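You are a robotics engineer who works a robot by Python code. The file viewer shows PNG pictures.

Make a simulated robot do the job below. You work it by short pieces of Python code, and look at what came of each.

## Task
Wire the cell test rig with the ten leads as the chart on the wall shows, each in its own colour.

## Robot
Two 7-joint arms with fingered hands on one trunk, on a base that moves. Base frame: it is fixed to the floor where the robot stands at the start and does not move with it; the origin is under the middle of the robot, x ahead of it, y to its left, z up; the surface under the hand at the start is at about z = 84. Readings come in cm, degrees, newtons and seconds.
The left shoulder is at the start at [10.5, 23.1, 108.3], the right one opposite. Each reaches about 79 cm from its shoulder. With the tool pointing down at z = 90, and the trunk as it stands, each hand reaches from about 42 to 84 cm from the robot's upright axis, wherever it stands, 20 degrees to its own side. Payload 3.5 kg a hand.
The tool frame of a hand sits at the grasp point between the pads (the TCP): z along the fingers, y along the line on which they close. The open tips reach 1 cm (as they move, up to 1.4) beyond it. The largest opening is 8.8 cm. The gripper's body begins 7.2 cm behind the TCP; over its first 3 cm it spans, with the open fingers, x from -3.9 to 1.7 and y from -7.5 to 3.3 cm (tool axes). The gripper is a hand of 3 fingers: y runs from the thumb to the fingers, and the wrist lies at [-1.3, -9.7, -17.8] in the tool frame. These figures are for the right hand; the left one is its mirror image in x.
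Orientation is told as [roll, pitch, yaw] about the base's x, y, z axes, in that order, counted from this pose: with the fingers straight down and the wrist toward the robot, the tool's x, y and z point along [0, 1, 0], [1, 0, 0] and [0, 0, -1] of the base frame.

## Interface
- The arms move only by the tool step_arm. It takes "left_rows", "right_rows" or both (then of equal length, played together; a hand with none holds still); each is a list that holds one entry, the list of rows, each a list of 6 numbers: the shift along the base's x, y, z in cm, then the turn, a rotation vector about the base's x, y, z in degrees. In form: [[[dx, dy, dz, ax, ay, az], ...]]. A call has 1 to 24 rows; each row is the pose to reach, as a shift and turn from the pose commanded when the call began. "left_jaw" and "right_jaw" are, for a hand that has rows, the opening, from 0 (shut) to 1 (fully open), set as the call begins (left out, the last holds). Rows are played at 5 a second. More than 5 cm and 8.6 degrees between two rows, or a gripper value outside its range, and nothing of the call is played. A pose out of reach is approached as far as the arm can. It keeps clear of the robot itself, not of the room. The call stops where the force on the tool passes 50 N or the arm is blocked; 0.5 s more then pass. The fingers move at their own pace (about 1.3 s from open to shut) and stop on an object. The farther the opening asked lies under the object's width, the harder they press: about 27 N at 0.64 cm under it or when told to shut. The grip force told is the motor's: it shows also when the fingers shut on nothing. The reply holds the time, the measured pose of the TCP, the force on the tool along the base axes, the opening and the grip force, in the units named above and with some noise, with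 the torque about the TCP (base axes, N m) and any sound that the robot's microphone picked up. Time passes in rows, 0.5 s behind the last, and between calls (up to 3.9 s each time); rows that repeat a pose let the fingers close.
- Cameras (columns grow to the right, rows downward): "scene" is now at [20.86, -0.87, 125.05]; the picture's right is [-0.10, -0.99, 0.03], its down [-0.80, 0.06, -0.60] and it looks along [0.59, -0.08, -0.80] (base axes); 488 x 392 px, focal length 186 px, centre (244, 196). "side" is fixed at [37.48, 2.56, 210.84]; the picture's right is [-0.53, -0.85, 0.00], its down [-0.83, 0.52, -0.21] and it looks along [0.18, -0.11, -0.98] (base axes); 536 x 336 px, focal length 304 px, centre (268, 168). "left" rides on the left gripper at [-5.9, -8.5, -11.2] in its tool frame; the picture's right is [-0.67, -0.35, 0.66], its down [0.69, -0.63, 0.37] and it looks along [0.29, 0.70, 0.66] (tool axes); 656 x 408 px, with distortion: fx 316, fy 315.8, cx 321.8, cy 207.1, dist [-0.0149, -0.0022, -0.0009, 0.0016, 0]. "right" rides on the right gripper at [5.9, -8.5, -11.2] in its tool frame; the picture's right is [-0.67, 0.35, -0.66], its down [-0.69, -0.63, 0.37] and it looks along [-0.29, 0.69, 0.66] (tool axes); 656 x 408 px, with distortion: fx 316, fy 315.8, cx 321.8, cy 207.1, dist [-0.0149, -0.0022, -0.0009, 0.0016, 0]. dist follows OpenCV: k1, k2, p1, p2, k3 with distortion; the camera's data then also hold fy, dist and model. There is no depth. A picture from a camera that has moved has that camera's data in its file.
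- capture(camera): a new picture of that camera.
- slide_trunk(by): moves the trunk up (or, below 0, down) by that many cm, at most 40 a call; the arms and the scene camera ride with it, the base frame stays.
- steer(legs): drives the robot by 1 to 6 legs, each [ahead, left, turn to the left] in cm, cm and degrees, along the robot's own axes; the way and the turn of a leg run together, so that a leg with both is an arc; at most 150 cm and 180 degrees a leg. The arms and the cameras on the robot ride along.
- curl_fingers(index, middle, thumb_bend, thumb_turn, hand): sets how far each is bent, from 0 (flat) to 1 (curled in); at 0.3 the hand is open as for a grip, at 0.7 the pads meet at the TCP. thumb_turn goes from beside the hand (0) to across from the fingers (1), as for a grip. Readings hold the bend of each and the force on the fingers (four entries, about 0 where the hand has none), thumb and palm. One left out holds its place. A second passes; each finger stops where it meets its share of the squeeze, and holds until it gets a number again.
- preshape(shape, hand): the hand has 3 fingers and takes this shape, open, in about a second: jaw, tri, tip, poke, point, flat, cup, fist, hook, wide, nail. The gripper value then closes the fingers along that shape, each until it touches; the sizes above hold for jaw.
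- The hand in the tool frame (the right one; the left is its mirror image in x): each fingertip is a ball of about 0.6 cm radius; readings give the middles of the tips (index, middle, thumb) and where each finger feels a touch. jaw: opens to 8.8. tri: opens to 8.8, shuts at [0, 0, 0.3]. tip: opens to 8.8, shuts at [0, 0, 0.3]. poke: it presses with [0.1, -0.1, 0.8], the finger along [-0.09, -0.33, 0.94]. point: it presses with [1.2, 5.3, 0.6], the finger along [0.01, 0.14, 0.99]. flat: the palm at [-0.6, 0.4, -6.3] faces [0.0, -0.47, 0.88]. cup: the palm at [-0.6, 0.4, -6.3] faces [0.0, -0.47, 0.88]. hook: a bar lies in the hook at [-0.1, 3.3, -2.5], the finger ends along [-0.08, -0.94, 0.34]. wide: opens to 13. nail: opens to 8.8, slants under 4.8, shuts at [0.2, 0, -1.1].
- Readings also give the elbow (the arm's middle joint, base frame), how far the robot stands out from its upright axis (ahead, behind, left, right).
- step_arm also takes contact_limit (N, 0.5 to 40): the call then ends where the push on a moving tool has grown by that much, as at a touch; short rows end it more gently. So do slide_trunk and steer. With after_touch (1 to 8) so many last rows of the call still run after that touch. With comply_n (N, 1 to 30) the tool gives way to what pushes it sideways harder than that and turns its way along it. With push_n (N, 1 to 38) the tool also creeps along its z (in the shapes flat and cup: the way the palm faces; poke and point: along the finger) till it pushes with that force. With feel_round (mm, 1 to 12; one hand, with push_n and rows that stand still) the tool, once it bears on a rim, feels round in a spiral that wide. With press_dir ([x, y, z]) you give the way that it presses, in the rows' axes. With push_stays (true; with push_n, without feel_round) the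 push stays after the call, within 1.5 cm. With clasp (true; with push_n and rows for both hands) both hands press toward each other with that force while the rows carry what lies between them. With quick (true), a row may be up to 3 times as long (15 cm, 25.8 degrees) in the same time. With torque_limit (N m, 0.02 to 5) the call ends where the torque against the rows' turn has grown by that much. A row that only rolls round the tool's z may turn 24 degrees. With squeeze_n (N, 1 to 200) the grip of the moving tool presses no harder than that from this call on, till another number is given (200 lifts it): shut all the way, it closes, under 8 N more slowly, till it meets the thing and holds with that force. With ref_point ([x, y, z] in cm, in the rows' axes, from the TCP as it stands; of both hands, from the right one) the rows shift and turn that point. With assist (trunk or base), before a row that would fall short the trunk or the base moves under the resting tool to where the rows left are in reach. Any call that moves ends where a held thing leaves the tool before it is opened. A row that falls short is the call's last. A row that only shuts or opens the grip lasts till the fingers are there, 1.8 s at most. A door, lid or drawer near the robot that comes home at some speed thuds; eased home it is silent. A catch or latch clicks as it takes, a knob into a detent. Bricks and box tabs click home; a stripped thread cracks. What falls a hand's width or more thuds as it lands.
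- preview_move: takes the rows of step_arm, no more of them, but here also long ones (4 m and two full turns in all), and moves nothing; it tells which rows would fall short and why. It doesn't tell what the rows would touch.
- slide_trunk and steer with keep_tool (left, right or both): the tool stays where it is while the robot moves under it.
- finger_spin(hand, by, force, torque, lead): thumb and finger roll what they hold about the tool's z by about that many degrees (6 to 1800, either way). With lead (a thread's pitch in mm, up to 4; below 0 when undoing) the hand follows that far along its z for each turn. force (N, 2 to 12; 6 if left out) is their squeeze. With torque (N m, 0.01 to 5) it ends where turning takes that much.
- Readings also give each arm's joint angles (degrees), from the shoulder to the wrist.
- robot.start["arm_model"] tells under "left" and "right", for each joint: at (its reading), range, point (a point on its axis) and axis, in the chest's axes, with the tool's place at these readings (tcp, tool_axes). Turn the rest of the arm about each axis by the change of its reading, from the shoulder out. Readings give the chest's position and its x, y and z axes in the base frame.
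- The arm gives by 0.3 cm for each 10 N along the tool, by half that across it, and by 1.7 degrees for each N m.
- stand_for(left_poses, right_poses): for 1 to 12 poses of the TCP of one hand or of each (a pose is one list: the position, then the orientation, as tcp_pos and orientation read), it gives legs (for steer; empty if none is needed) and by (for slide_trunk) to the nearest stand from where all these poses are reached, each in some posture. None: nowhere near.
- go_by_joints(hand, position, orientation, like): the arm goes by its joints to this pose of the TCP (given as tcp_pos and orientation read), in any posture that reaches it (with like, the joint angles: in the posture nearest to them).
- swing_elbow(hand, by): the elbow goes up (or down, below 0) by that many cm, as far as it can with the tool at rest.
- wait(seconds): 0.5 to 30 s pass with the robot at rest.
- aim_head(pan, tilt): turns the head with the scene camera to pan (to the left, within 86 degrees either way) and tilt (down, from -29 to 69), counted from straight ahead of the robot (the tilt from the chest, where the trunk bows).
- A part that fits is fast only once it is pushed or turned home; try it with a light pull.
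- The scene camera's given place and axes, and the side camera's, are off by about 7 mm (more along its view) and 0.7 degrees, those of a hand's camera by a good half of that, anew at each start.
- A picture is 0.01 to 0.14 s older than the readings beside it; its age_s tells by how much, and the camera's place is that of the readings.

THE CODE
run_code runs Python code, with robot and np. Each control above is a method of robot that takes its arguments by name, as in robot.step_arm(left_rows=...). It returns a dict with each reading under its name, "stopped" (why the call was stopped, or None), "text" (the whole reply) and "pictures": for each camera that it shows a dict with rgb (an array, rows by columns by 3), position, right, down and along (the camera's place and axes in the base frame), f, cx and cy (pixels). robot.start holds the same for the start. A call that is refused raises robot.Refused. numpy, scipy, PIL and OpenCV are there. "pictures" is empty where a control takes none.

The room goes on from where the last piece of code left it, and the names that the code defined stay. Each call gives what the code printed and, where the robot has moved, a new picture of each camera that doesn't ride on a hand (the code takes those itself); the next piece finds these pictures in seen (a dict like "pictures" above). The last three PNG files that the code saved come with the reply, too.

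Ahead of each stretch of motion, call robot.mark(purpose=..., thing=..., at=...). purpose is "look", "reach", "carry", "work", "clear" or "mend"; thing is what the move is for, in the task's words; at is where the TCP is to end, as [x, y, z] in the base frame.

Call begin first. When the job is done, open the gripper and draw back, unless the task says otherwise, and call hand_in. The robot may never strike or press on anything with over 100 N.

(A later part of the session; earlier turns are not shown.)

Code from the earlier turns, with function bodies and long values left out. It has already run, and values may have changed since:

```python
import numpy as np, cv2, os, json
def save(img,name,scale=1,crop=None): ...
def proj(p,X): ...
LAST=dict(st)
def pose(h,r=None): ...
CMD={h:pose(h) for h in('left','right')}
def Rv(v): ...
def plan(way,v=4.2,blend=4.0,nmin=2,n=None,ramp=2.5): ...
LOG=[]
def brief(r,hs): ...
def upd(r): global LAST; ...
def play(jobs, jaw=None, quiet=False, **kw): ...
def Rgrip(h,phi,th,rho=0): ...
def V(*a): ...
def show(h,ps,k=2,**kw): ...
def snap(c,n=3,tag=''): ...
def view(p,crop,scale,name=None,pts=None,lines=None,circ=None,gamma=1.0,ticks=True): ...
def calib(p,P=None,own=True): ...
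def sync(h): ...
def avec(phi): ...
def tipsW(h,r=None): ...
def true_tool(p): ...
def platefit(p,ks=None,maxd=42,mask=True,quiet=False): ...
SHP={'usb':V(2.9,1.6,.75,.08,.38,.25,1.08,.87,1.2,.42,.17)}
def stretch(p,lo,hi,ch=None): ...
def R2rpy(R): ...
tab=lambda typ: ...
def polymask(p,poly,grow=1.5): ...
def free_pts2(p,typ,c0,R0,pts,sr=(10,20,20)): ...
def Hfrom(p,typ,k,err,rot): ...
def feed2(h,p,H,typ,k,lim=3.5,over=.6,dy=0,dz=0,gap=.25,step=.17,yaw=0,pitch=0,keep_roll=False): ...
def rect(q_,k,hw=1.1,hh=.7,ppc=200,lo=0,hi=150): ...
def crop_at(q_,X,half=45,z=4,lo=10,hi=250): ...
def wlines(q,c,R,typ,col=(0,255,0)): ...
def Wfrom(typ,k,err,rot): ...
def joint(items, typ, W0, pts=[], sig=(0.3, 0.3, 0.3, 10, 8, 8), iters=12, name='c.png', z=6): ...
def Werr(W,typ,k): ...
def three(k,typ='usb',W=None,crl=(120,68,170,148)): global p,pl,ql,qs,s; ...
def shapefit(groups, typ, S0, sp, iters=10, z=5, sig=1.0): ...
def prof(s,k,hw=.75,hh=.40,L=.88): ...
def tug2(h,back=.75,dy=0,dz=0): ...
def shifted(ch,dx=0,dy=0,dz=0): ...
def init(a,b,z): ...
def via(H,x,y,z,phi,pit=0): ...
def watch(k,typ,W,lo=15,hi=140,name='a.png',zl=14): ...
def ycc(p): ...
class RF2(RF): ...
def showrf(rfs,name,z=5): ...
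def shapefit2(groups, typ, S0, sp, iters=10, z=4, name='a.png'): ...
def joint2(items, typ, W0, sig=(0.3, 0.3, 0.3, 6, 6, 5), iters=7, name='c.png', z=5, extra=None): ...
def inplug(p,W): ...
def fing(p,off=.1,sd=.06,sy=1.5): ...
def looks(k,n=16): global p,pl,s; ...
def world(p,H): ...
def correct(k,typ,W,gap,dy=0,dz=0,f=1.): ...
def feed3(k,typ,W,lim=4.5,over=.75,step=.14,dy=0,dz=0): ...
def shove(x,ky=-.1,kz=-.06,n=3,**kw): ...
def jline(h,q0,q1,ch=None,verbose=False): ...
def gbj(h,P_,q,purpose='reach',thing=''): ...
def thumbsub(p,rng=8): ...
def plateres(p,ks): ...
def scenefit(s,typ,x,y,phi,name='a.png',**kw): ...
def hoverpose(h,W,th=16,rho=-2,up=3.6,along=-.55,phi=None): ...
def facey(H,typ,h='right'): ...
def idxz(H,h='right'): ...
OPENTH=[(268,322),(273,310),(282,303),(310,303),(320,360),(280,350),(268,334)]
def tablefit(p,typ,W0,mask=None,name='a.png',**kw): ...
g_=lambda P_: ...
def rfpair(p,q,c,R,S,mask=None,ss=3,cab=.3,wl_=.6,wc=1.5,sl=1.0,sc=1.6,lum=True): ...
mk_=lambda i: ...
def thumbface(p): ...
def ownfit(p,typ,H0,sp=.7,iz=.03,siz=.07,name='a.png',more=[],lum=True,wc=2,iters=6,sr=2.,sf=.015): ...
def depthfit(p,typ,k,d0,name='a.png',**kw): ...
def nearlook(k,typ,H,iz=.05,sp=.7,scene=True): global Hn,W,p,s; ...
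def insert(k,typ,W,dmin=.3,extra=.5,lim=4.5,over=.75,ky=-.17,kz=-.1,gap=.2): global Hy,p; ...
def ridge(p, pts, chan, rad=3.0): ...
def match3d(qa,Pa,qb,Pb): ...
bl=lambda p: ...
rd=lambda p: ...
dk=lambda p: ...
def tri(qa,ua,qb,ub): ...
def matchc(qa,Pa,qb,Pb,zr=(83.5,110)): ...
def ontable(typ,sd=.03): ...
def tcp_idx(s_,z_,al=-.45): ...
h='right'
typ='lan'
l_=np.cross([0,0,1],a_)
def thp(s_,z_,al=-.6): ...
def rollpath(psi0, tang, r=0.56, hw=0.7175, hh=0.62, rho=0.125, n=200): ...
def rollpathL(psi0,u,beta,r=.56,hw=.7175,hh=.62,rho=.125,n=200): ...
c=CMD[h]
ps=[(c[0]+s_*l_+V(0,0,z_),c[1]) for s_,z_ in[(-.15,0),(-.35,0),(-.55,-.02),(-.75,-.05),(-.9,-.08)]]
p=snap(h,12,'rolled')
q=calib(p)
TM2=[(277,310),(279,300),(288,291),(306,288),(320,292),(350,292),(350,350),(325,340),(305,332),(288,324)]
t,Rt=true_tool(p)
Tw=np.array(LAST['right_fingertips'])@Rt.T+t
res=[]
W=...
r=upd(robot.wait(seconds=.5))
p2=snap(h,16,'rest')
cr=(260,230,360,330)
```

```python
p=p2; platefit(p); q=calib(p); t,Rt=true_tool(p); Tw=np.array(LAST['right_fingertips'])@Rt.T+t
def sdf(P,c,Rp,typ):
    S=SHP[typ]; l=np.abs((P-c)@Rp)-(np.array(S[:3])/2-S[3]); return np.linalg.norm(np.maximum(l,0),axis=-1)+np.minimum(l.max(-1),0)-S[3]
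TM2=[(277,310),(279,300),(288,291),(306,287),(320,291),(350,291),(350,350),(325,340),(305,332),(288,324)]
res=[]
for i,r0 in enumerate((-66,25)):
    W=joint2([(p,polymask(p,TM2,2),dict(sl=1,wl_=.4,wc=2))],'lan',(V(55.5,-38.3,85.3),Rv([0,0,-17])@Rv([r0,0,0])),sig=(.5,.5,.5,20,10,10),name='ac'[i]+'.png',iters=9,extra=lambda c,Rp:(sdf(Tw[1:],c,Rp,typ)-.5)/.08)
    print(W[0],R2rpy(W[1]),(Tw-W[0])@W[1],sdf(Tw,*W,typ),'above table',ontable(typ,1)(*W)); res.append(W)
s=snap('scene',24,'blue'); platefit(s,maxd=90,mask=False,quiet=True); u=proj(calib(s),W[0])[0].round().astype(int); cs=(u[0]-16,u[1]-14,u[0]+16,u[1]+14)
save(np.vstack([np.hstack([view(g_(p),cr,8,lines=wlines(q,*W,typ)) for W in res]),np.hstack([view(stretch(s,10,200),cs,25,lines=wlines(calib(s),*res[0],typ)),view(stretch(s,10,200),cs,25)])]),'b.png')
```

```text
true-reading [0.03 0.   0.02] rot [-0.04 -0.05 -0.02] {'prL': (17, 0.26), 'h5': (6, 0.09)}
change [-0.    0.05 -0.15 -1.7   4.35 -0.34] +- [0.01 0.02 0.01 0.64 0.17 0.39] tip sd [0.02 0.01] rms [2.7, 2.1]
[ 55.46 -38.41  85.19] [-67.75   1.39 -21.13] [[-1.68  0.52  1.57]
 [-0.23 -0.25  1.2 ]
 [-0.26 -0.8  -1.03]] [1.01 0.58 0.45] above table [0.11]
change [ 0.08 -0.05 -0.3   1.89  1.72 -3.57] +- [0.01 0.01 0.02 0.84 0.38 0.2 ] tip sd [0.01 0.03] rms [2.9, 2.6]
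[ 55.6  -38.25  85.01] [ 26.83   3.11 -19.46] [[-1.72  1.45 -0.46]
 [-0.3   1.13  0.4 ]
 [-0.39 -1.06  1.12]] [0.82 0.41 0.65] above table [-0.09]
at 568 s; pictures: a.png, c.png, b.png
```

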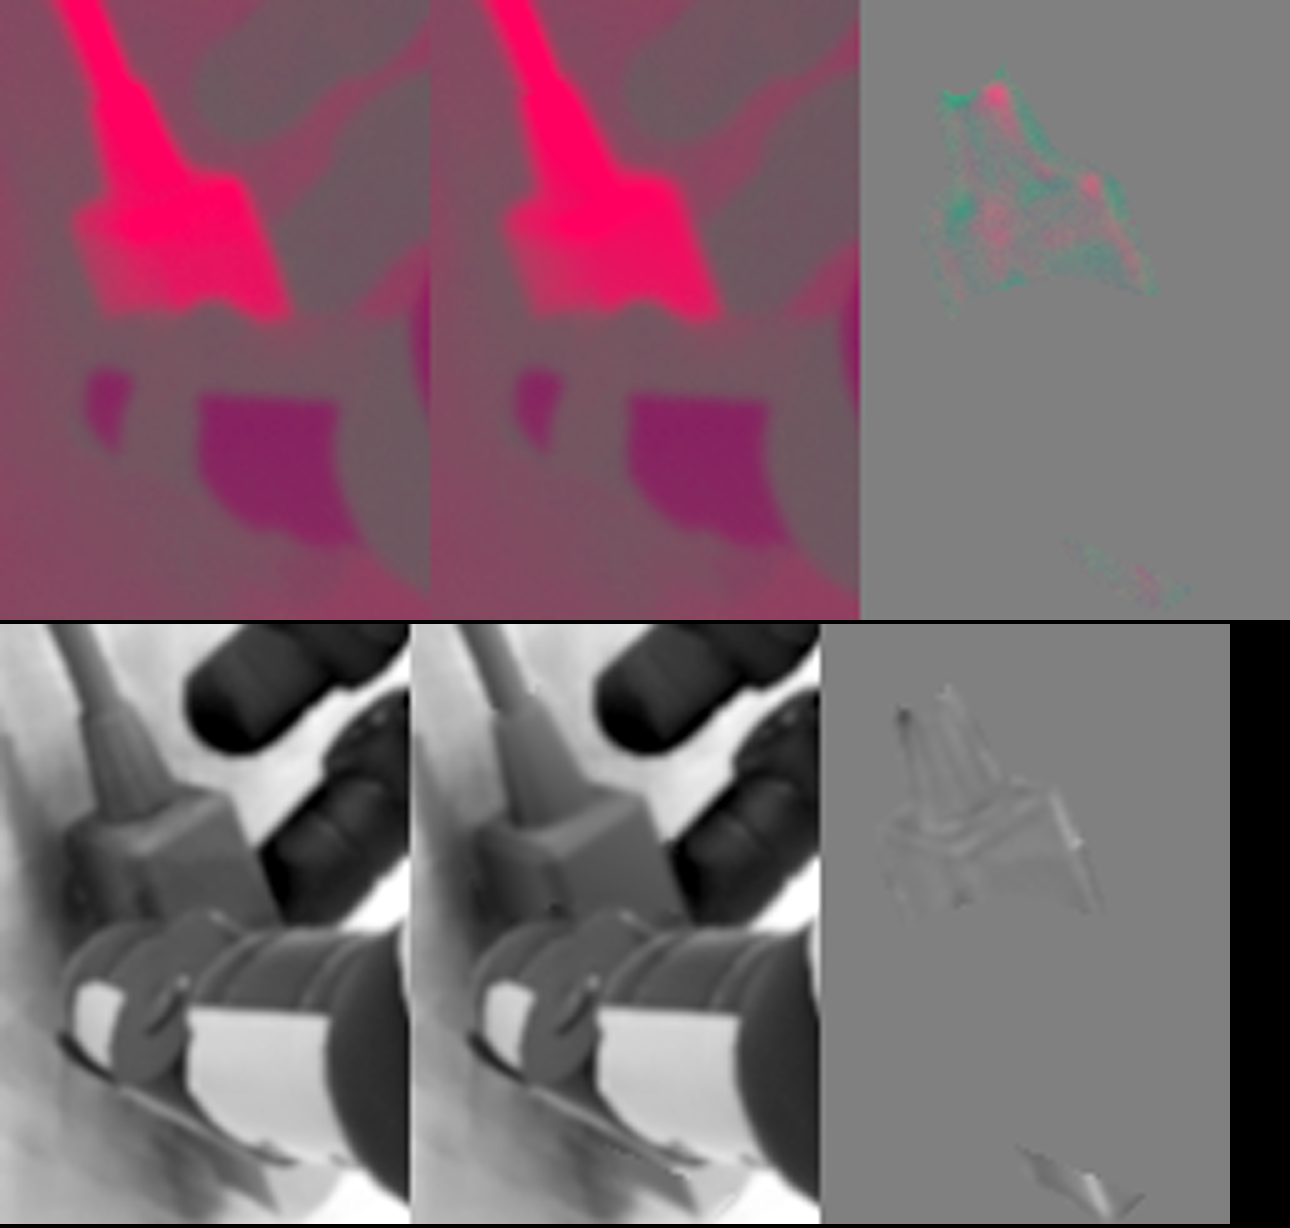

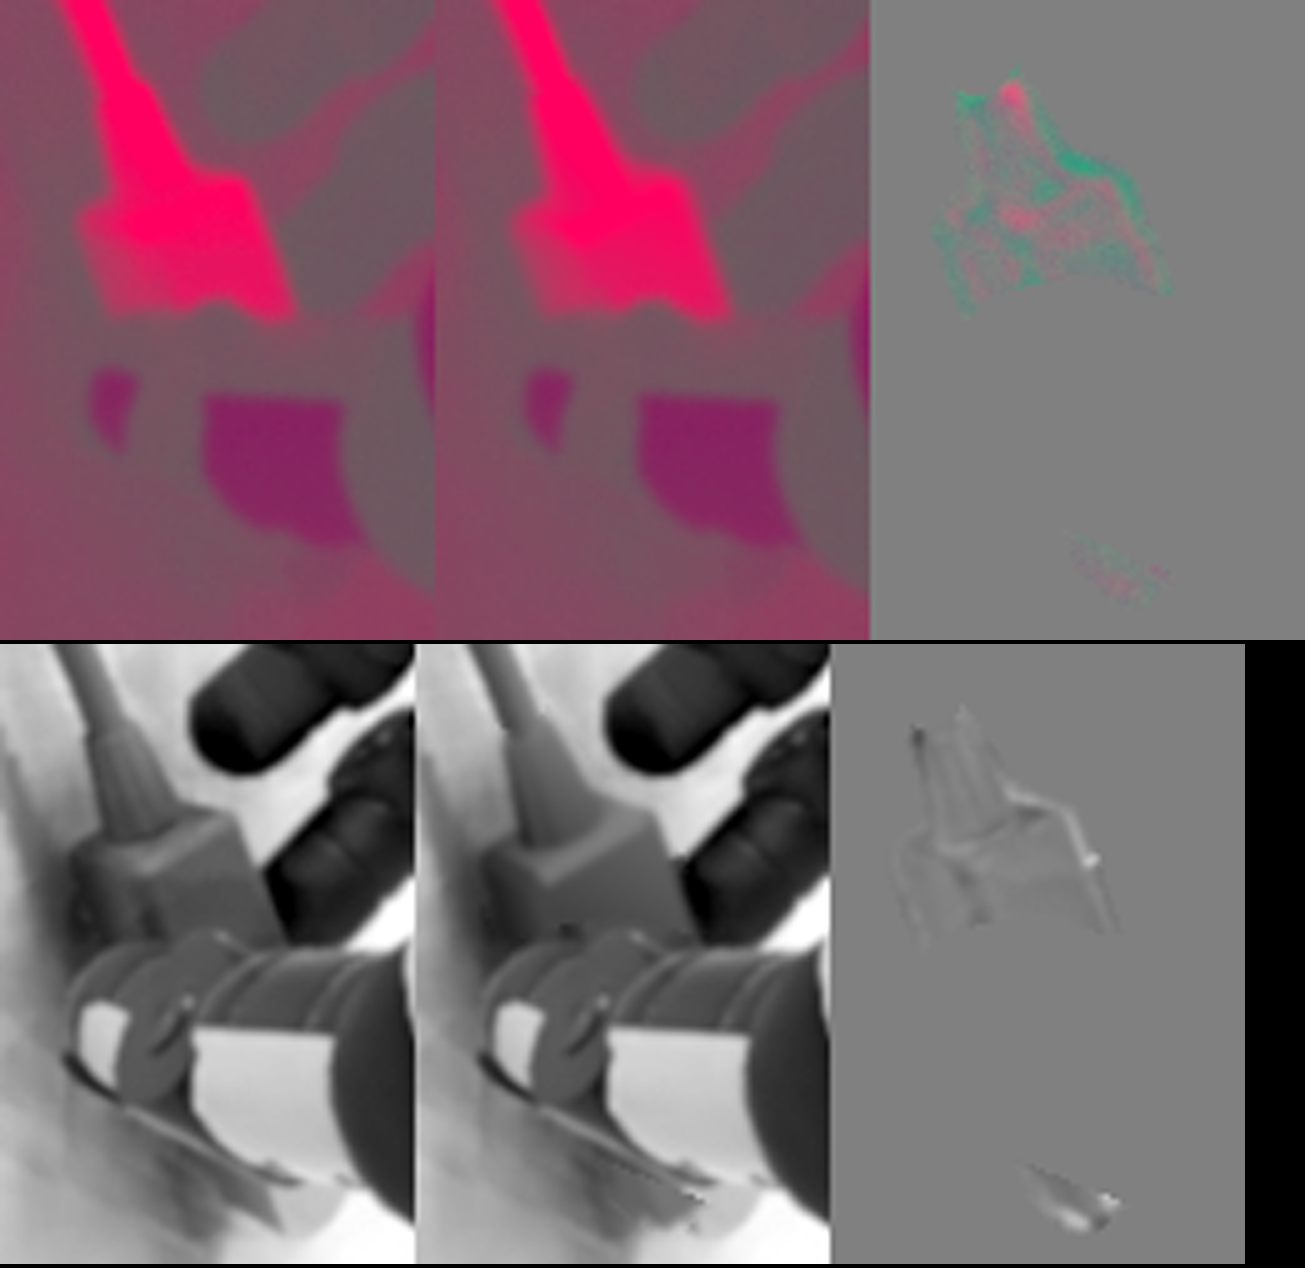

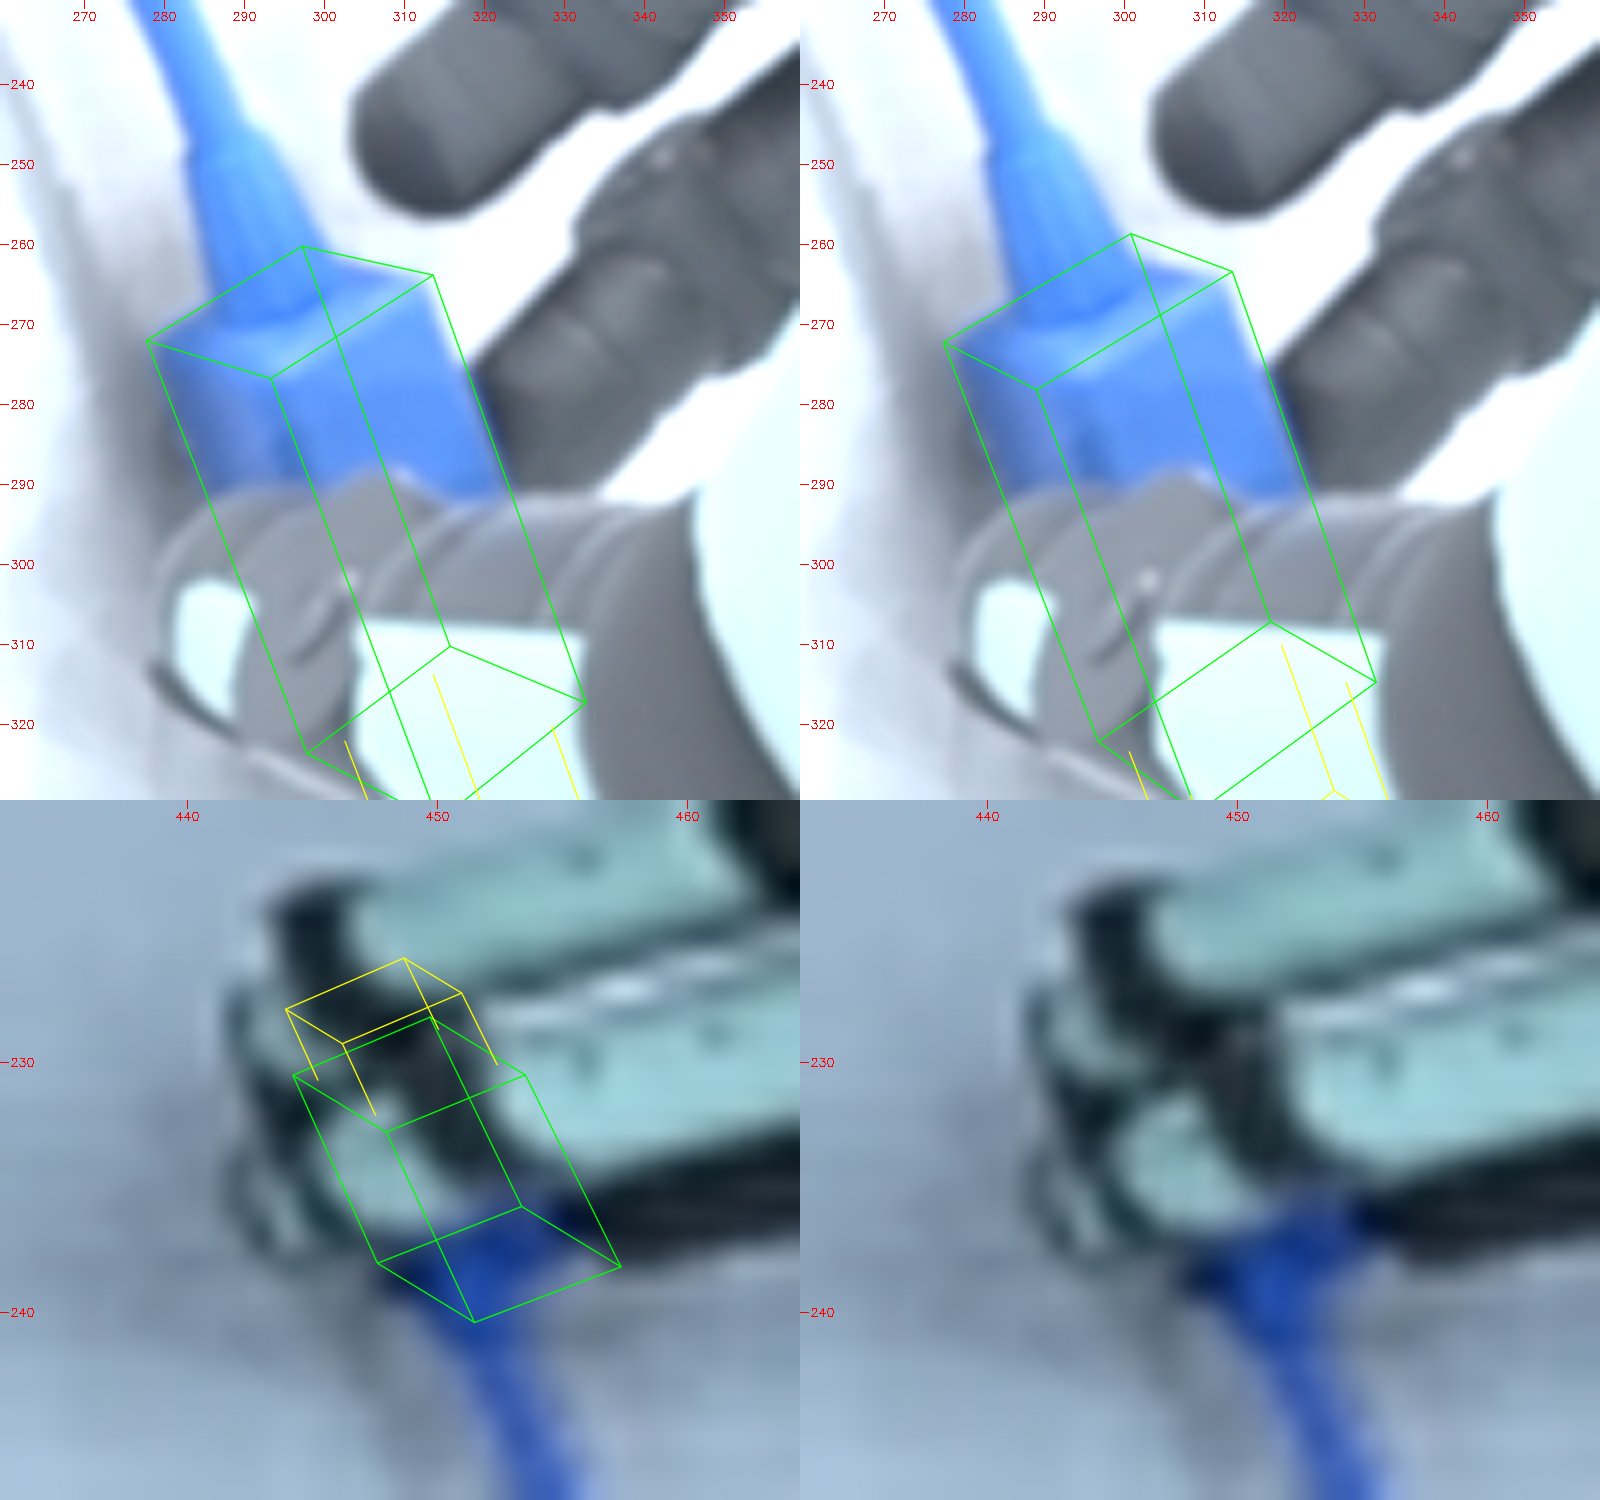

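```python
robot.mark(purpose='mend',thing='blue lead, second plug (roll it flat)',at=[54.8,-38.0,87.0])
r=upd(robot.curl_fingers(index=.56,thumb_bend=.565,hand=h)); sync(h); c=CMD[h]
ps=plan([c,(c[0]+V(0,.25,.5),c[1]),(V(54.75,-37.75,87.15),Rgrip(h,-10,18,1))],blend=.5,v=1.8,ramp=1.2)
r=play({h:ps},quiet=True)
r=upd(robot.curl_fingers(middle=.77,hand=h)); brief(r,[h]); print(r['right_bend'],tipsW(h))
p=pH=snap(h,20,'hover blue2'); platefit(p); q=calib(p); save(view(g_(p),(240,230,370,360),7),'a.png')
```

```text
right tcp [54.76, -37.68, 87.19] [-18.0, 0.8, 79.8] F [0.0, 0.2, 0.3] M [0.01, 0.0, -0.01] w 2.89 g 0.0 ff [0.0, 0.1, 0.0, 0.1, 0.1, 0.0]
   q [99.3, 90.6, -115.3, 60.7, -36.4, 76.4, 36.0] elbow [23.52, -35.16, 114.0] tips [[0.55, 2.12, 0.39], [-0.89, -0.46, -0.67], [-0.04, -2.09, 0.32]]
   stopped: None | clock: 570.9
[0.55, 0.77, 0.57, 1.0] [[ 54.74 -35.53  86.62]
 [ 55.31 -38.23  88.11]
 [ 54.52 -39.77  86.93]]
true-reading [-0.03  0.06  0.02] rot [ 0.   -0.08  0.04] {'anL': (20, 0.29), 'prL': (17, 0.19), 'h5': (17, 0.38), 'h1': (8, 0.36)}
at 571 s; pictures: scene, side, a.png
```

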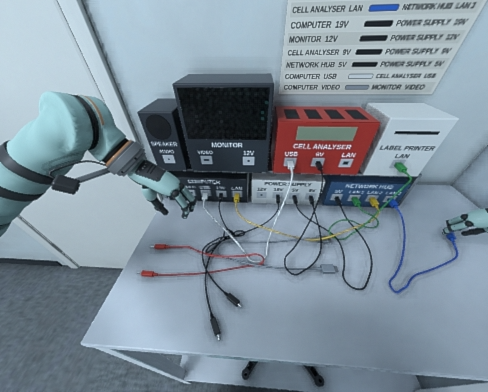

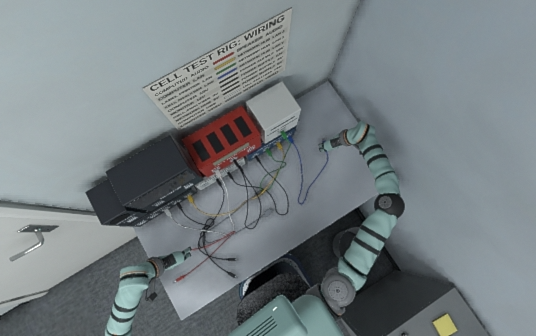

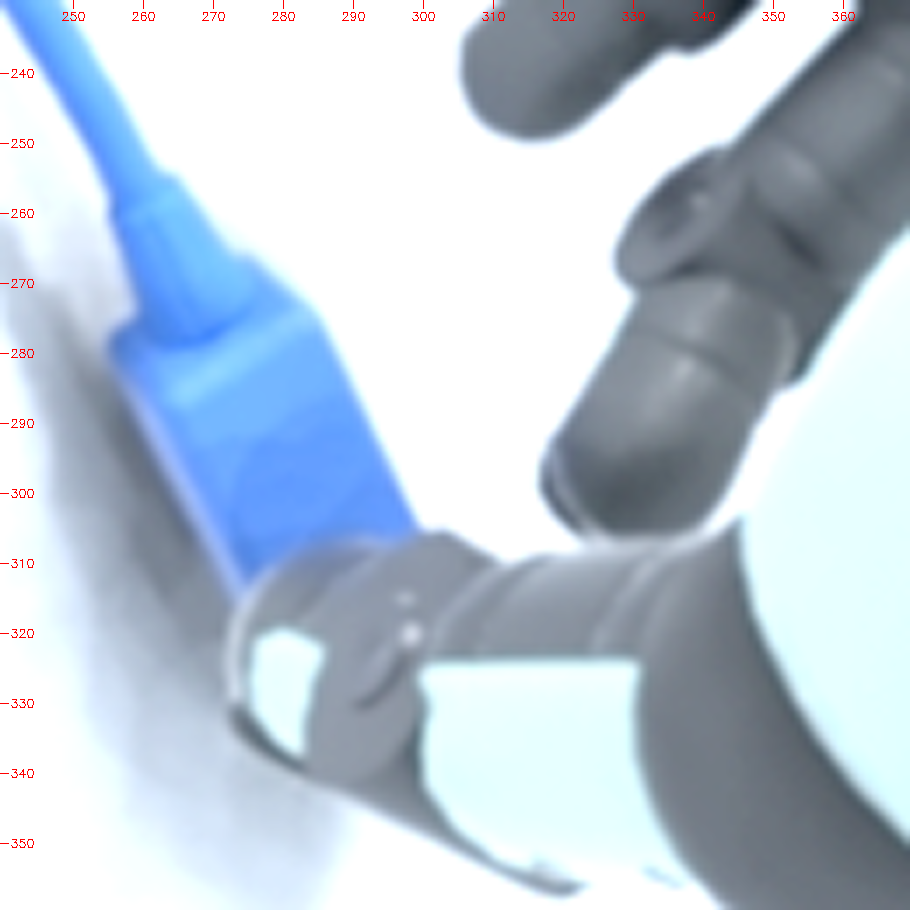

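```python
W=joint2([(p,polymask(p,OPENTH,2),dict(sl=1,wl_=.4,wc=2))],'lan',(V(55.55,-38.2,85.08),Rv([0,0,-13])@Rv([-52,0,0])),sig=(.5,.5,.4,15,2,8),extra=ontable('lan'),name='a.png',iters=8)
print(W[0],R2rpy(W[1])); W_r=W
cr=(240,245,340,355); save(np.hstack([view(g_(p),cr,7,lines=wlines(q,*W,typ)),view(g_(p),cr,7)]),'b.png')
print([(r['right_bend'][1],r['right_fingertips'][1]) for r in LOG if 'right_bend' in r and .7<r['right_bend'][1]<.8][-30:])
```

```text
change [-0.01 -0.15 -0.09  5.29  6.36 -7.02] +- [0.01 0.02 0.   0.1  0.1  0.41] tip sd [0.03 0.01] rms [4.2, 2.5]
[ 55.51 -38.36  85.14] [-46.6   -1.18 -22.4 ]
[(0.74, [-0.9, -0.58, -0.07]), (0.75, [-0.96, 0.02, -0.61]), (0.71, [-0.86, 0.08, 0.32]), (0.71, [-0.91, 0.08, 0.39]), (0.71, [-0.91, 0.08, 0.39]), (0.71, [-0.91, 0.08, 0.39]), (0.71, [-0.91, 0.08, 0.39]), (0.71, [-0.91, 0.08, 0.39]), (0.71, [-0.91, 0.08, 0.39]), (0.71, [-0.91, 0.08, 0.39]), (0.71, [-0.91, 0.08, 0.39]), (0.71, [-0.89, -0.01, 0.43]), (0.71, [-0.89, -0.01, 0.43]), (0.71, [-0.89, -0.01, 0.43]), (0.71, [-0.89, -0.01, 0.43]), (0.71, [-0.89, -0.01, 0.43]), (0.71, [-0.89, -0.01, 0.43]), (0.71, [-0.89, -0.01, 0.43]), (0.71, [-0.89, -0.01, 0.43]), (0.71, [-0.82, 0.17, 0.39]), (0.71, [-0.82, 0.17, 0.39]), (0.71, [-0.82, 0.17, 0.39]), (0.71, [-0.82, 0.17, 0.39]), (0.71, [-0.82, 0.17, 0.39]), (0.71, [-0.82, 0.17, 0.39]), (0.71, [-0.87, -0.02, 0.34]), (0.71, [-0.87, -0.02, 0.34]), (0.71, [-0.93, 0.08, 0.39]), (0.71, [-0.92, 0.51, 0.24]), (0.77, [-0.89, -0.46, -0.67])]
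at 571 s; pictures: a.png, b.png
```

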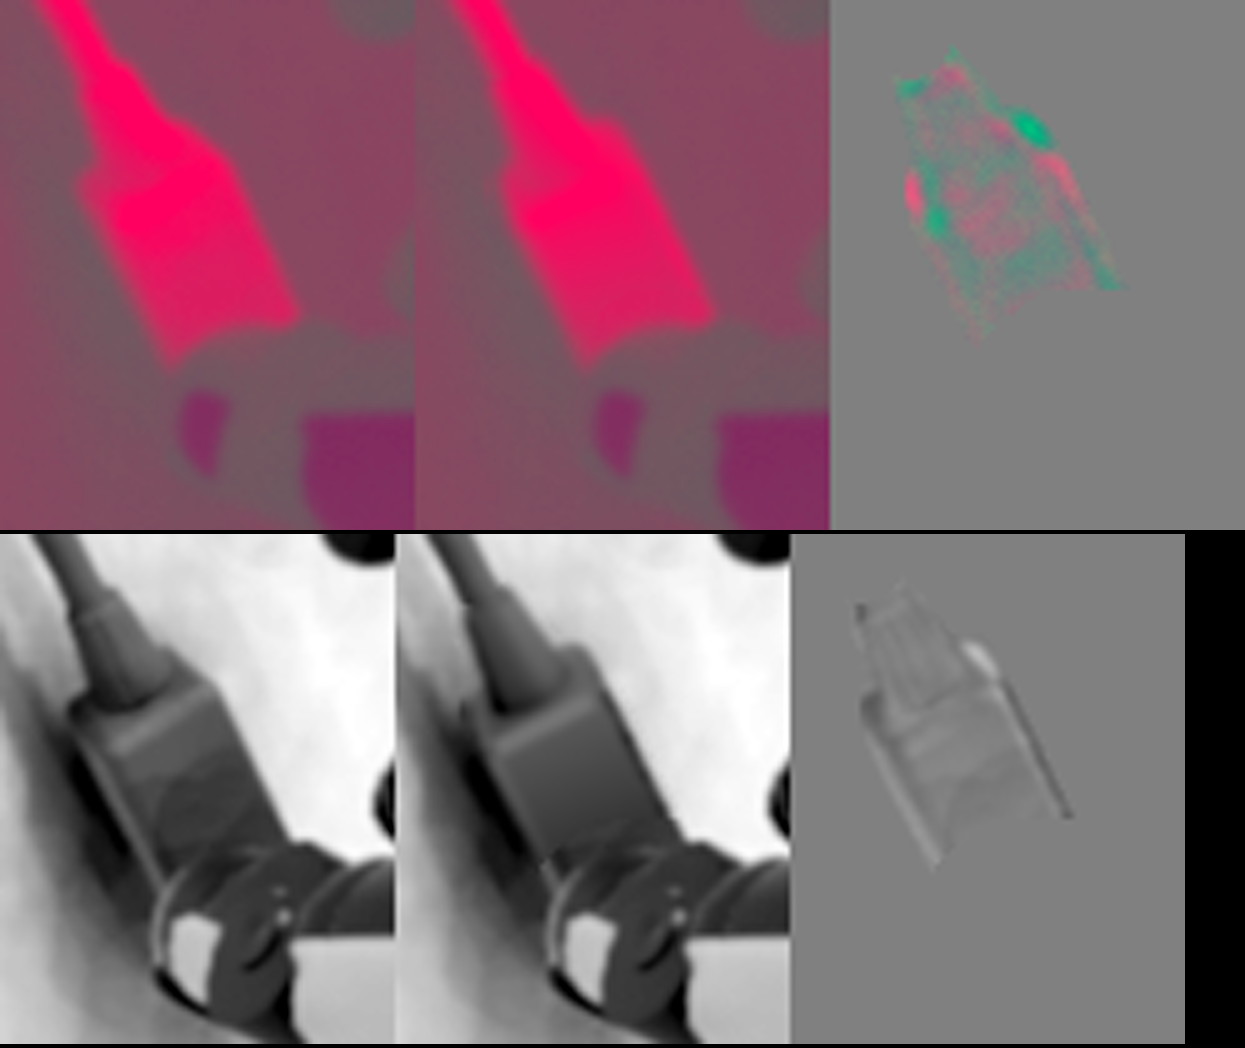

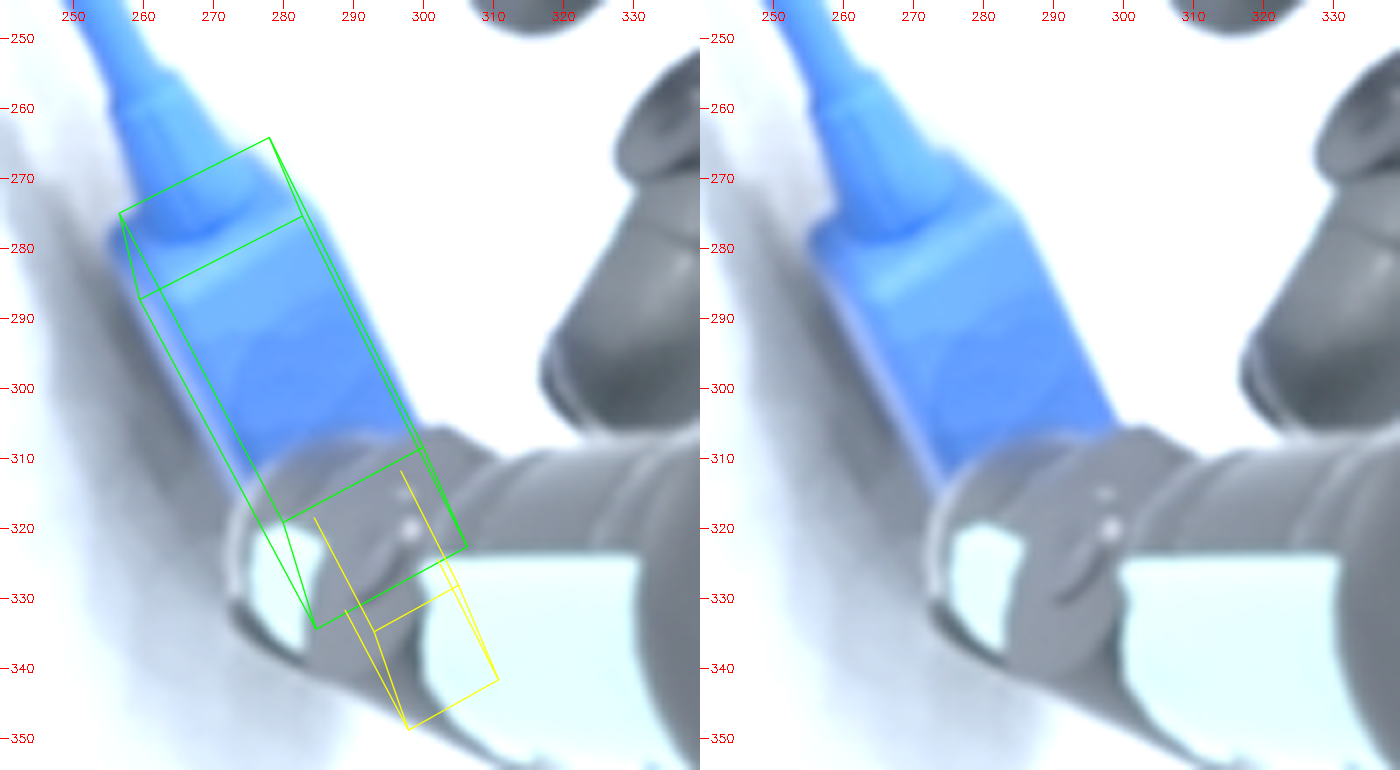

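```python
W=joint2([(p,polymask(p,OPENTH,2),dict(sl=1,wl_=.4,wc=2))],'lan',(V(55.5,-38.25,85.08),Rv([0,0,-19])@Rv([-60,0,0])),sig=(.5,.5,.4,10,2,8),extra=ontable('lan'),name='a.png',iters=7)
print(W[0],R2rpy(W[1])); W_r=W
```

```text
change [ 0.05 -0.06 -0.08  1.99  2.97 -1.61] +- [0.01 0.02 0.01 0.34 0.14 0.55] tip sd [0.04 0.01] rms [3.2, 1.3]
[ 55.52 -38.37  85.09] [-58.01   0.15 -22.37]
at 571 s; pictures: a.png
```

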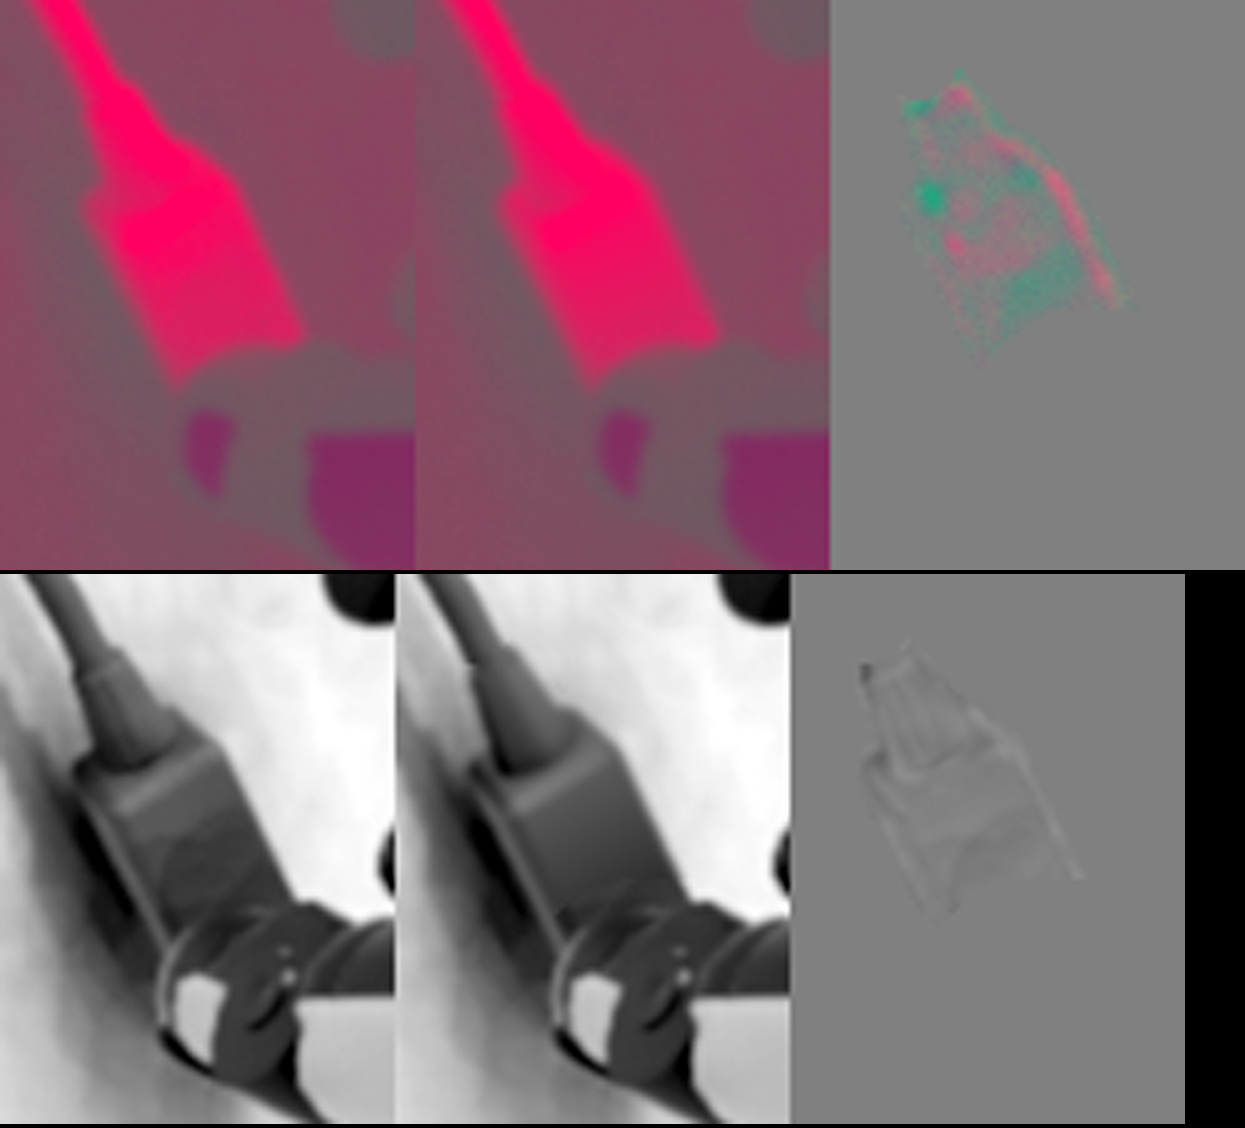

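```python
r=upd(robot.curl_fingers(middle=.747,hand=h)); TI=np.array(r['right_fingertips']); print(TI,r['right_bend'])
c0=W_r[0].copy(); ph=-21; R=Rgrip(h,ph,16,-2); a_=avec(ph); l_=np.cross([0,0,1],a_)
sync(h); off=pose(h,pH['state'])[0]-true_tool(pH)[0]; print(off,(TI@R.T).round(2))
def mp(s_,z_,al=.1): return (V(c0[0],c0[1],0)+al*a_+s_*l_+V(0,0,z_)-R@TI[1]+off*[1,1,0],R)
ps=plan([CMD[h],mp(.42,87.3),mp(.42,86.1)],blend=.4,v=.45,ramp=1,n=None); print(len(ps))
show(h,ps[-3:]+[mp(-1.25,85.9)],k=1)
```

```text
[[ 0.52  2.19  0.42]
 [-0.73 -0.04 -0.34]
 [-0.04 -2.09  0.32]] [0.55, 0.74, 0.57, 1.0]
[ 0.03 -0.06 -0.02] [[ 0.43  2.2  -0.47]
 [ 0.55 -0.27  0.53]
 [-0.63 -1.99 -0.37]]
17
[ 55.2 -37.8  86.2] [ 83.  92. -93.  62. -42.  70.  52.] 0.0 el [ 22. -36. 111.] wr [ 48. -46. 103.]
[ 55.2 -37.8  85.8] [ 76.  92. -83.  62. -46.  71.  53.] 0.0 el [ 22. -36. 110.] wr [ 48. -46. 103.]
[ 55.2 -37.8  85.6] [ 72.  91. -77.  62. -48.  71.  54.] 0.0 el [ 22. -37. 110.] wr [ 48. -46. 103.]
[ 54.6 -39.4  85.4] [ 68.  91. -73.  59. -50.  75.  51.] 0.0 el [ 22. -37. 109.] wr [ 48. -48. 102.]
4 rows; max step 1.68 11.31 11.31
at 572 s; pictures: scene, side
```

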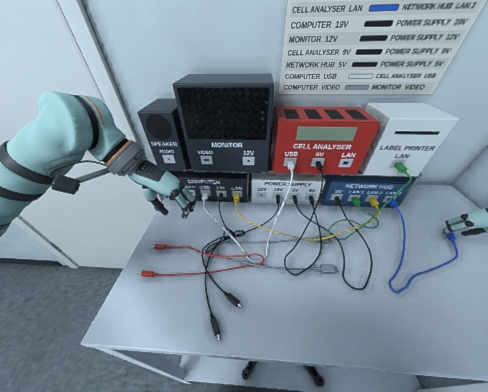

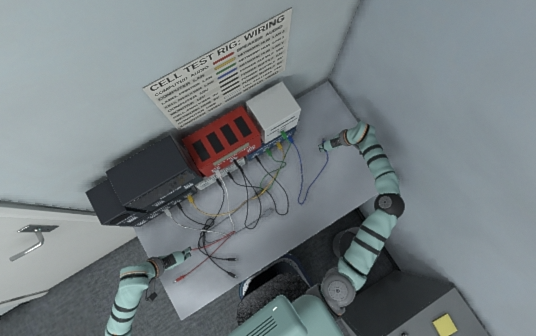

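```python
ps=plan([CMD[h],mp(.42,87.25),mp(.42,86.9)],blend=.3,v=1.6,ramp=1.2)
r=play({h:ps},quiet=True); print(tipsW(h))
r=play({h:[mp(.42,z_) for z_ in(86.75,86.6,86.45,86.3,86.15)]},contact_limit=1.5); print(tipsW(h),r.get('right_touch'))
p=snap(h,10,'middle on apex'); save(view(g_(p),(260,240,360,350),8),'a.png')
```

```text
[[ 55.6  -35.61  85.91]
 [ 55.72 -38.08  86.92]
 [ 54.55 -39.8   86.03]]
right tcp [55.24, -37.77, 85.98] [-16.2, -1.7, 69.2] F [0.0, -0.3, 0.9] M [0.01, 0.02, -0.01] w 2.91 g 0.0 ff [0.1, 0.0, 0.0, 0.0, 0.0, 0.0]
   q [97.2, 91.6, -114.6, 63.3, -30.8, 67.5, 46.4] elbow [22.96, -35.17, 113.04] tips [[0.52, 2.19, 0.42], [-0.89, -0.14, -0.23], [-0.04, -2.09, 0.32]]
   stopped: stopped in row 4 (right hand): the force on the tool changed by as much as was asked; the commanded pose now lies on the row's line, as far along as the tool got | clock: 574.7 | right joints allow a turn about the tool's z of: [50.0, -290.0] | stopped in row 4 (right hand): the force on the tool changed by as much as was asked; the commanded pose now lies on the row's line, as far along as the tool got
[[ 55.67 -35.57  85.5 ]
 [ 55.92 -38.19  86.44]
 [ 54.62 -39.76  85.62]] None
at 575 s; pictures: scene, side, a.png
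```

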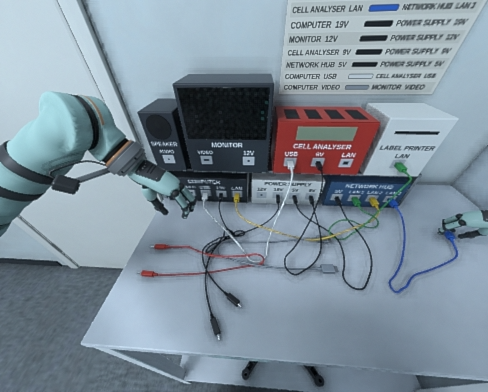

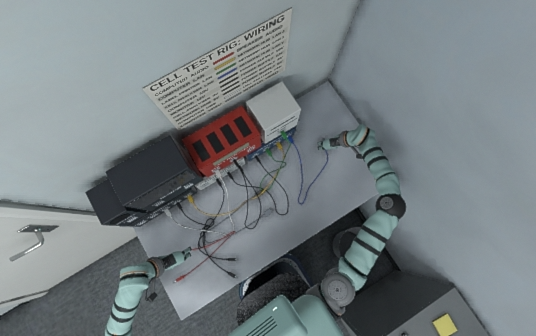

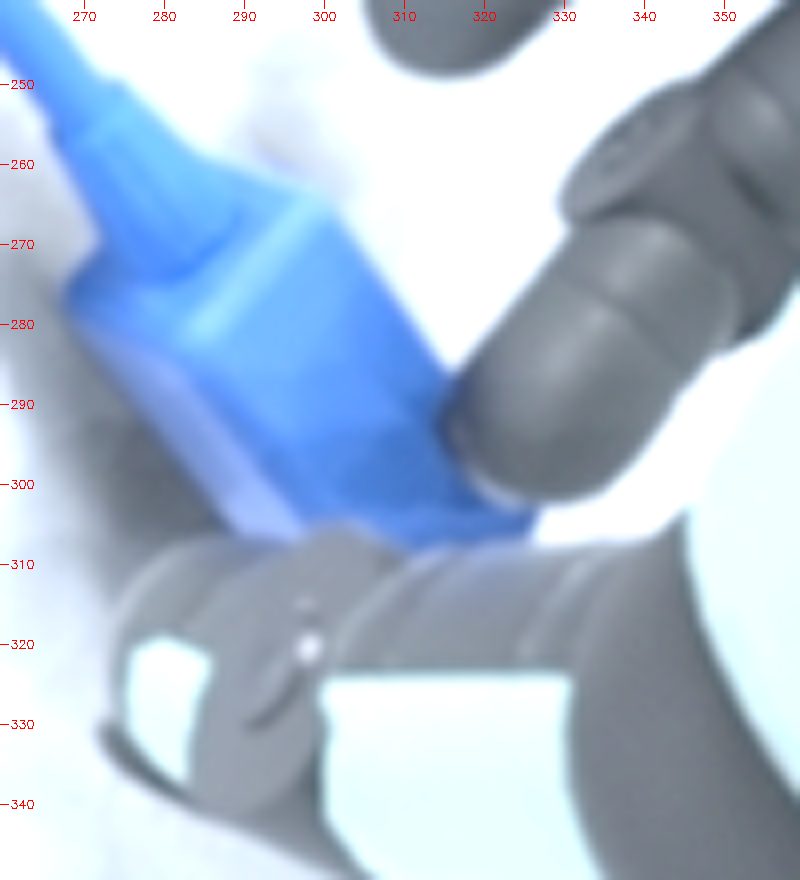

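```python
platefit(p); q=calib(p); t,Rt=true_tool(p); Tw=np.array(LAST['right_fingertips'])@Rt.T+t
MF=[(316,288),(331,268),(352,268),(352,285),(340,298),(330,303),(321,302),(315,295)]
W=joint2([(p,polymask(p,OPENTH,2)|polymask(p,MF,1.5),dict(sl=1,wl_=.4,wc=2))],'lan',(V(55.55,-38.2,85.08),Rv([0,0,-20])@Rv([-68,0,0])),sig=(.5,.5,.4,10,3,8),extra=ontable('lan',.1),name='a.png',iters=7)
print(W[0],R2rpy(W[1]),(Tw-W[0])@W[1],sdf(Tw,*W,typ),'above table',ontable(typ,1)(*W))
uv=proj(q,Tw); dd=np.linalg.norm(Tw-q['position'],axis=1); cr=(255,230,365,350)
save(view(g_(p),cr,9,lines=wlines(q,*W,typ),pts=uv,circ=[(u,316*.55/d) for u,d in zip(uv,dd)]),'b.png')
```

```text
true-reading [-0.03 -0.03  0.03] rot [ 0.06 -0.04  0.05] {'anL': (9, 0.06), 'prL': (16, 0.23), 'h5': (16, 0.39), 'h1': (16, 0.39), 'h2': (13, 0.24)}
change [ 0.03  0.13 -0.01 -1.83 -0.03  3.96] +- [0.01 0.02 0.01 0.35 0.14 0.34] tip sd [0.02 0.01] rms [4.8, 4.1]
[ 55.59 -38.17  84.96] [-69.79   3.69 -18.54] [[-0.81  0.36  2.47]
 [ 0.21 -1.42  0.57]
 [-0.47 -1.26 -1.51]] [1.85 0.7  1.09] above table [-0.17]
at 575 s; pictures: a.png, b.png
```

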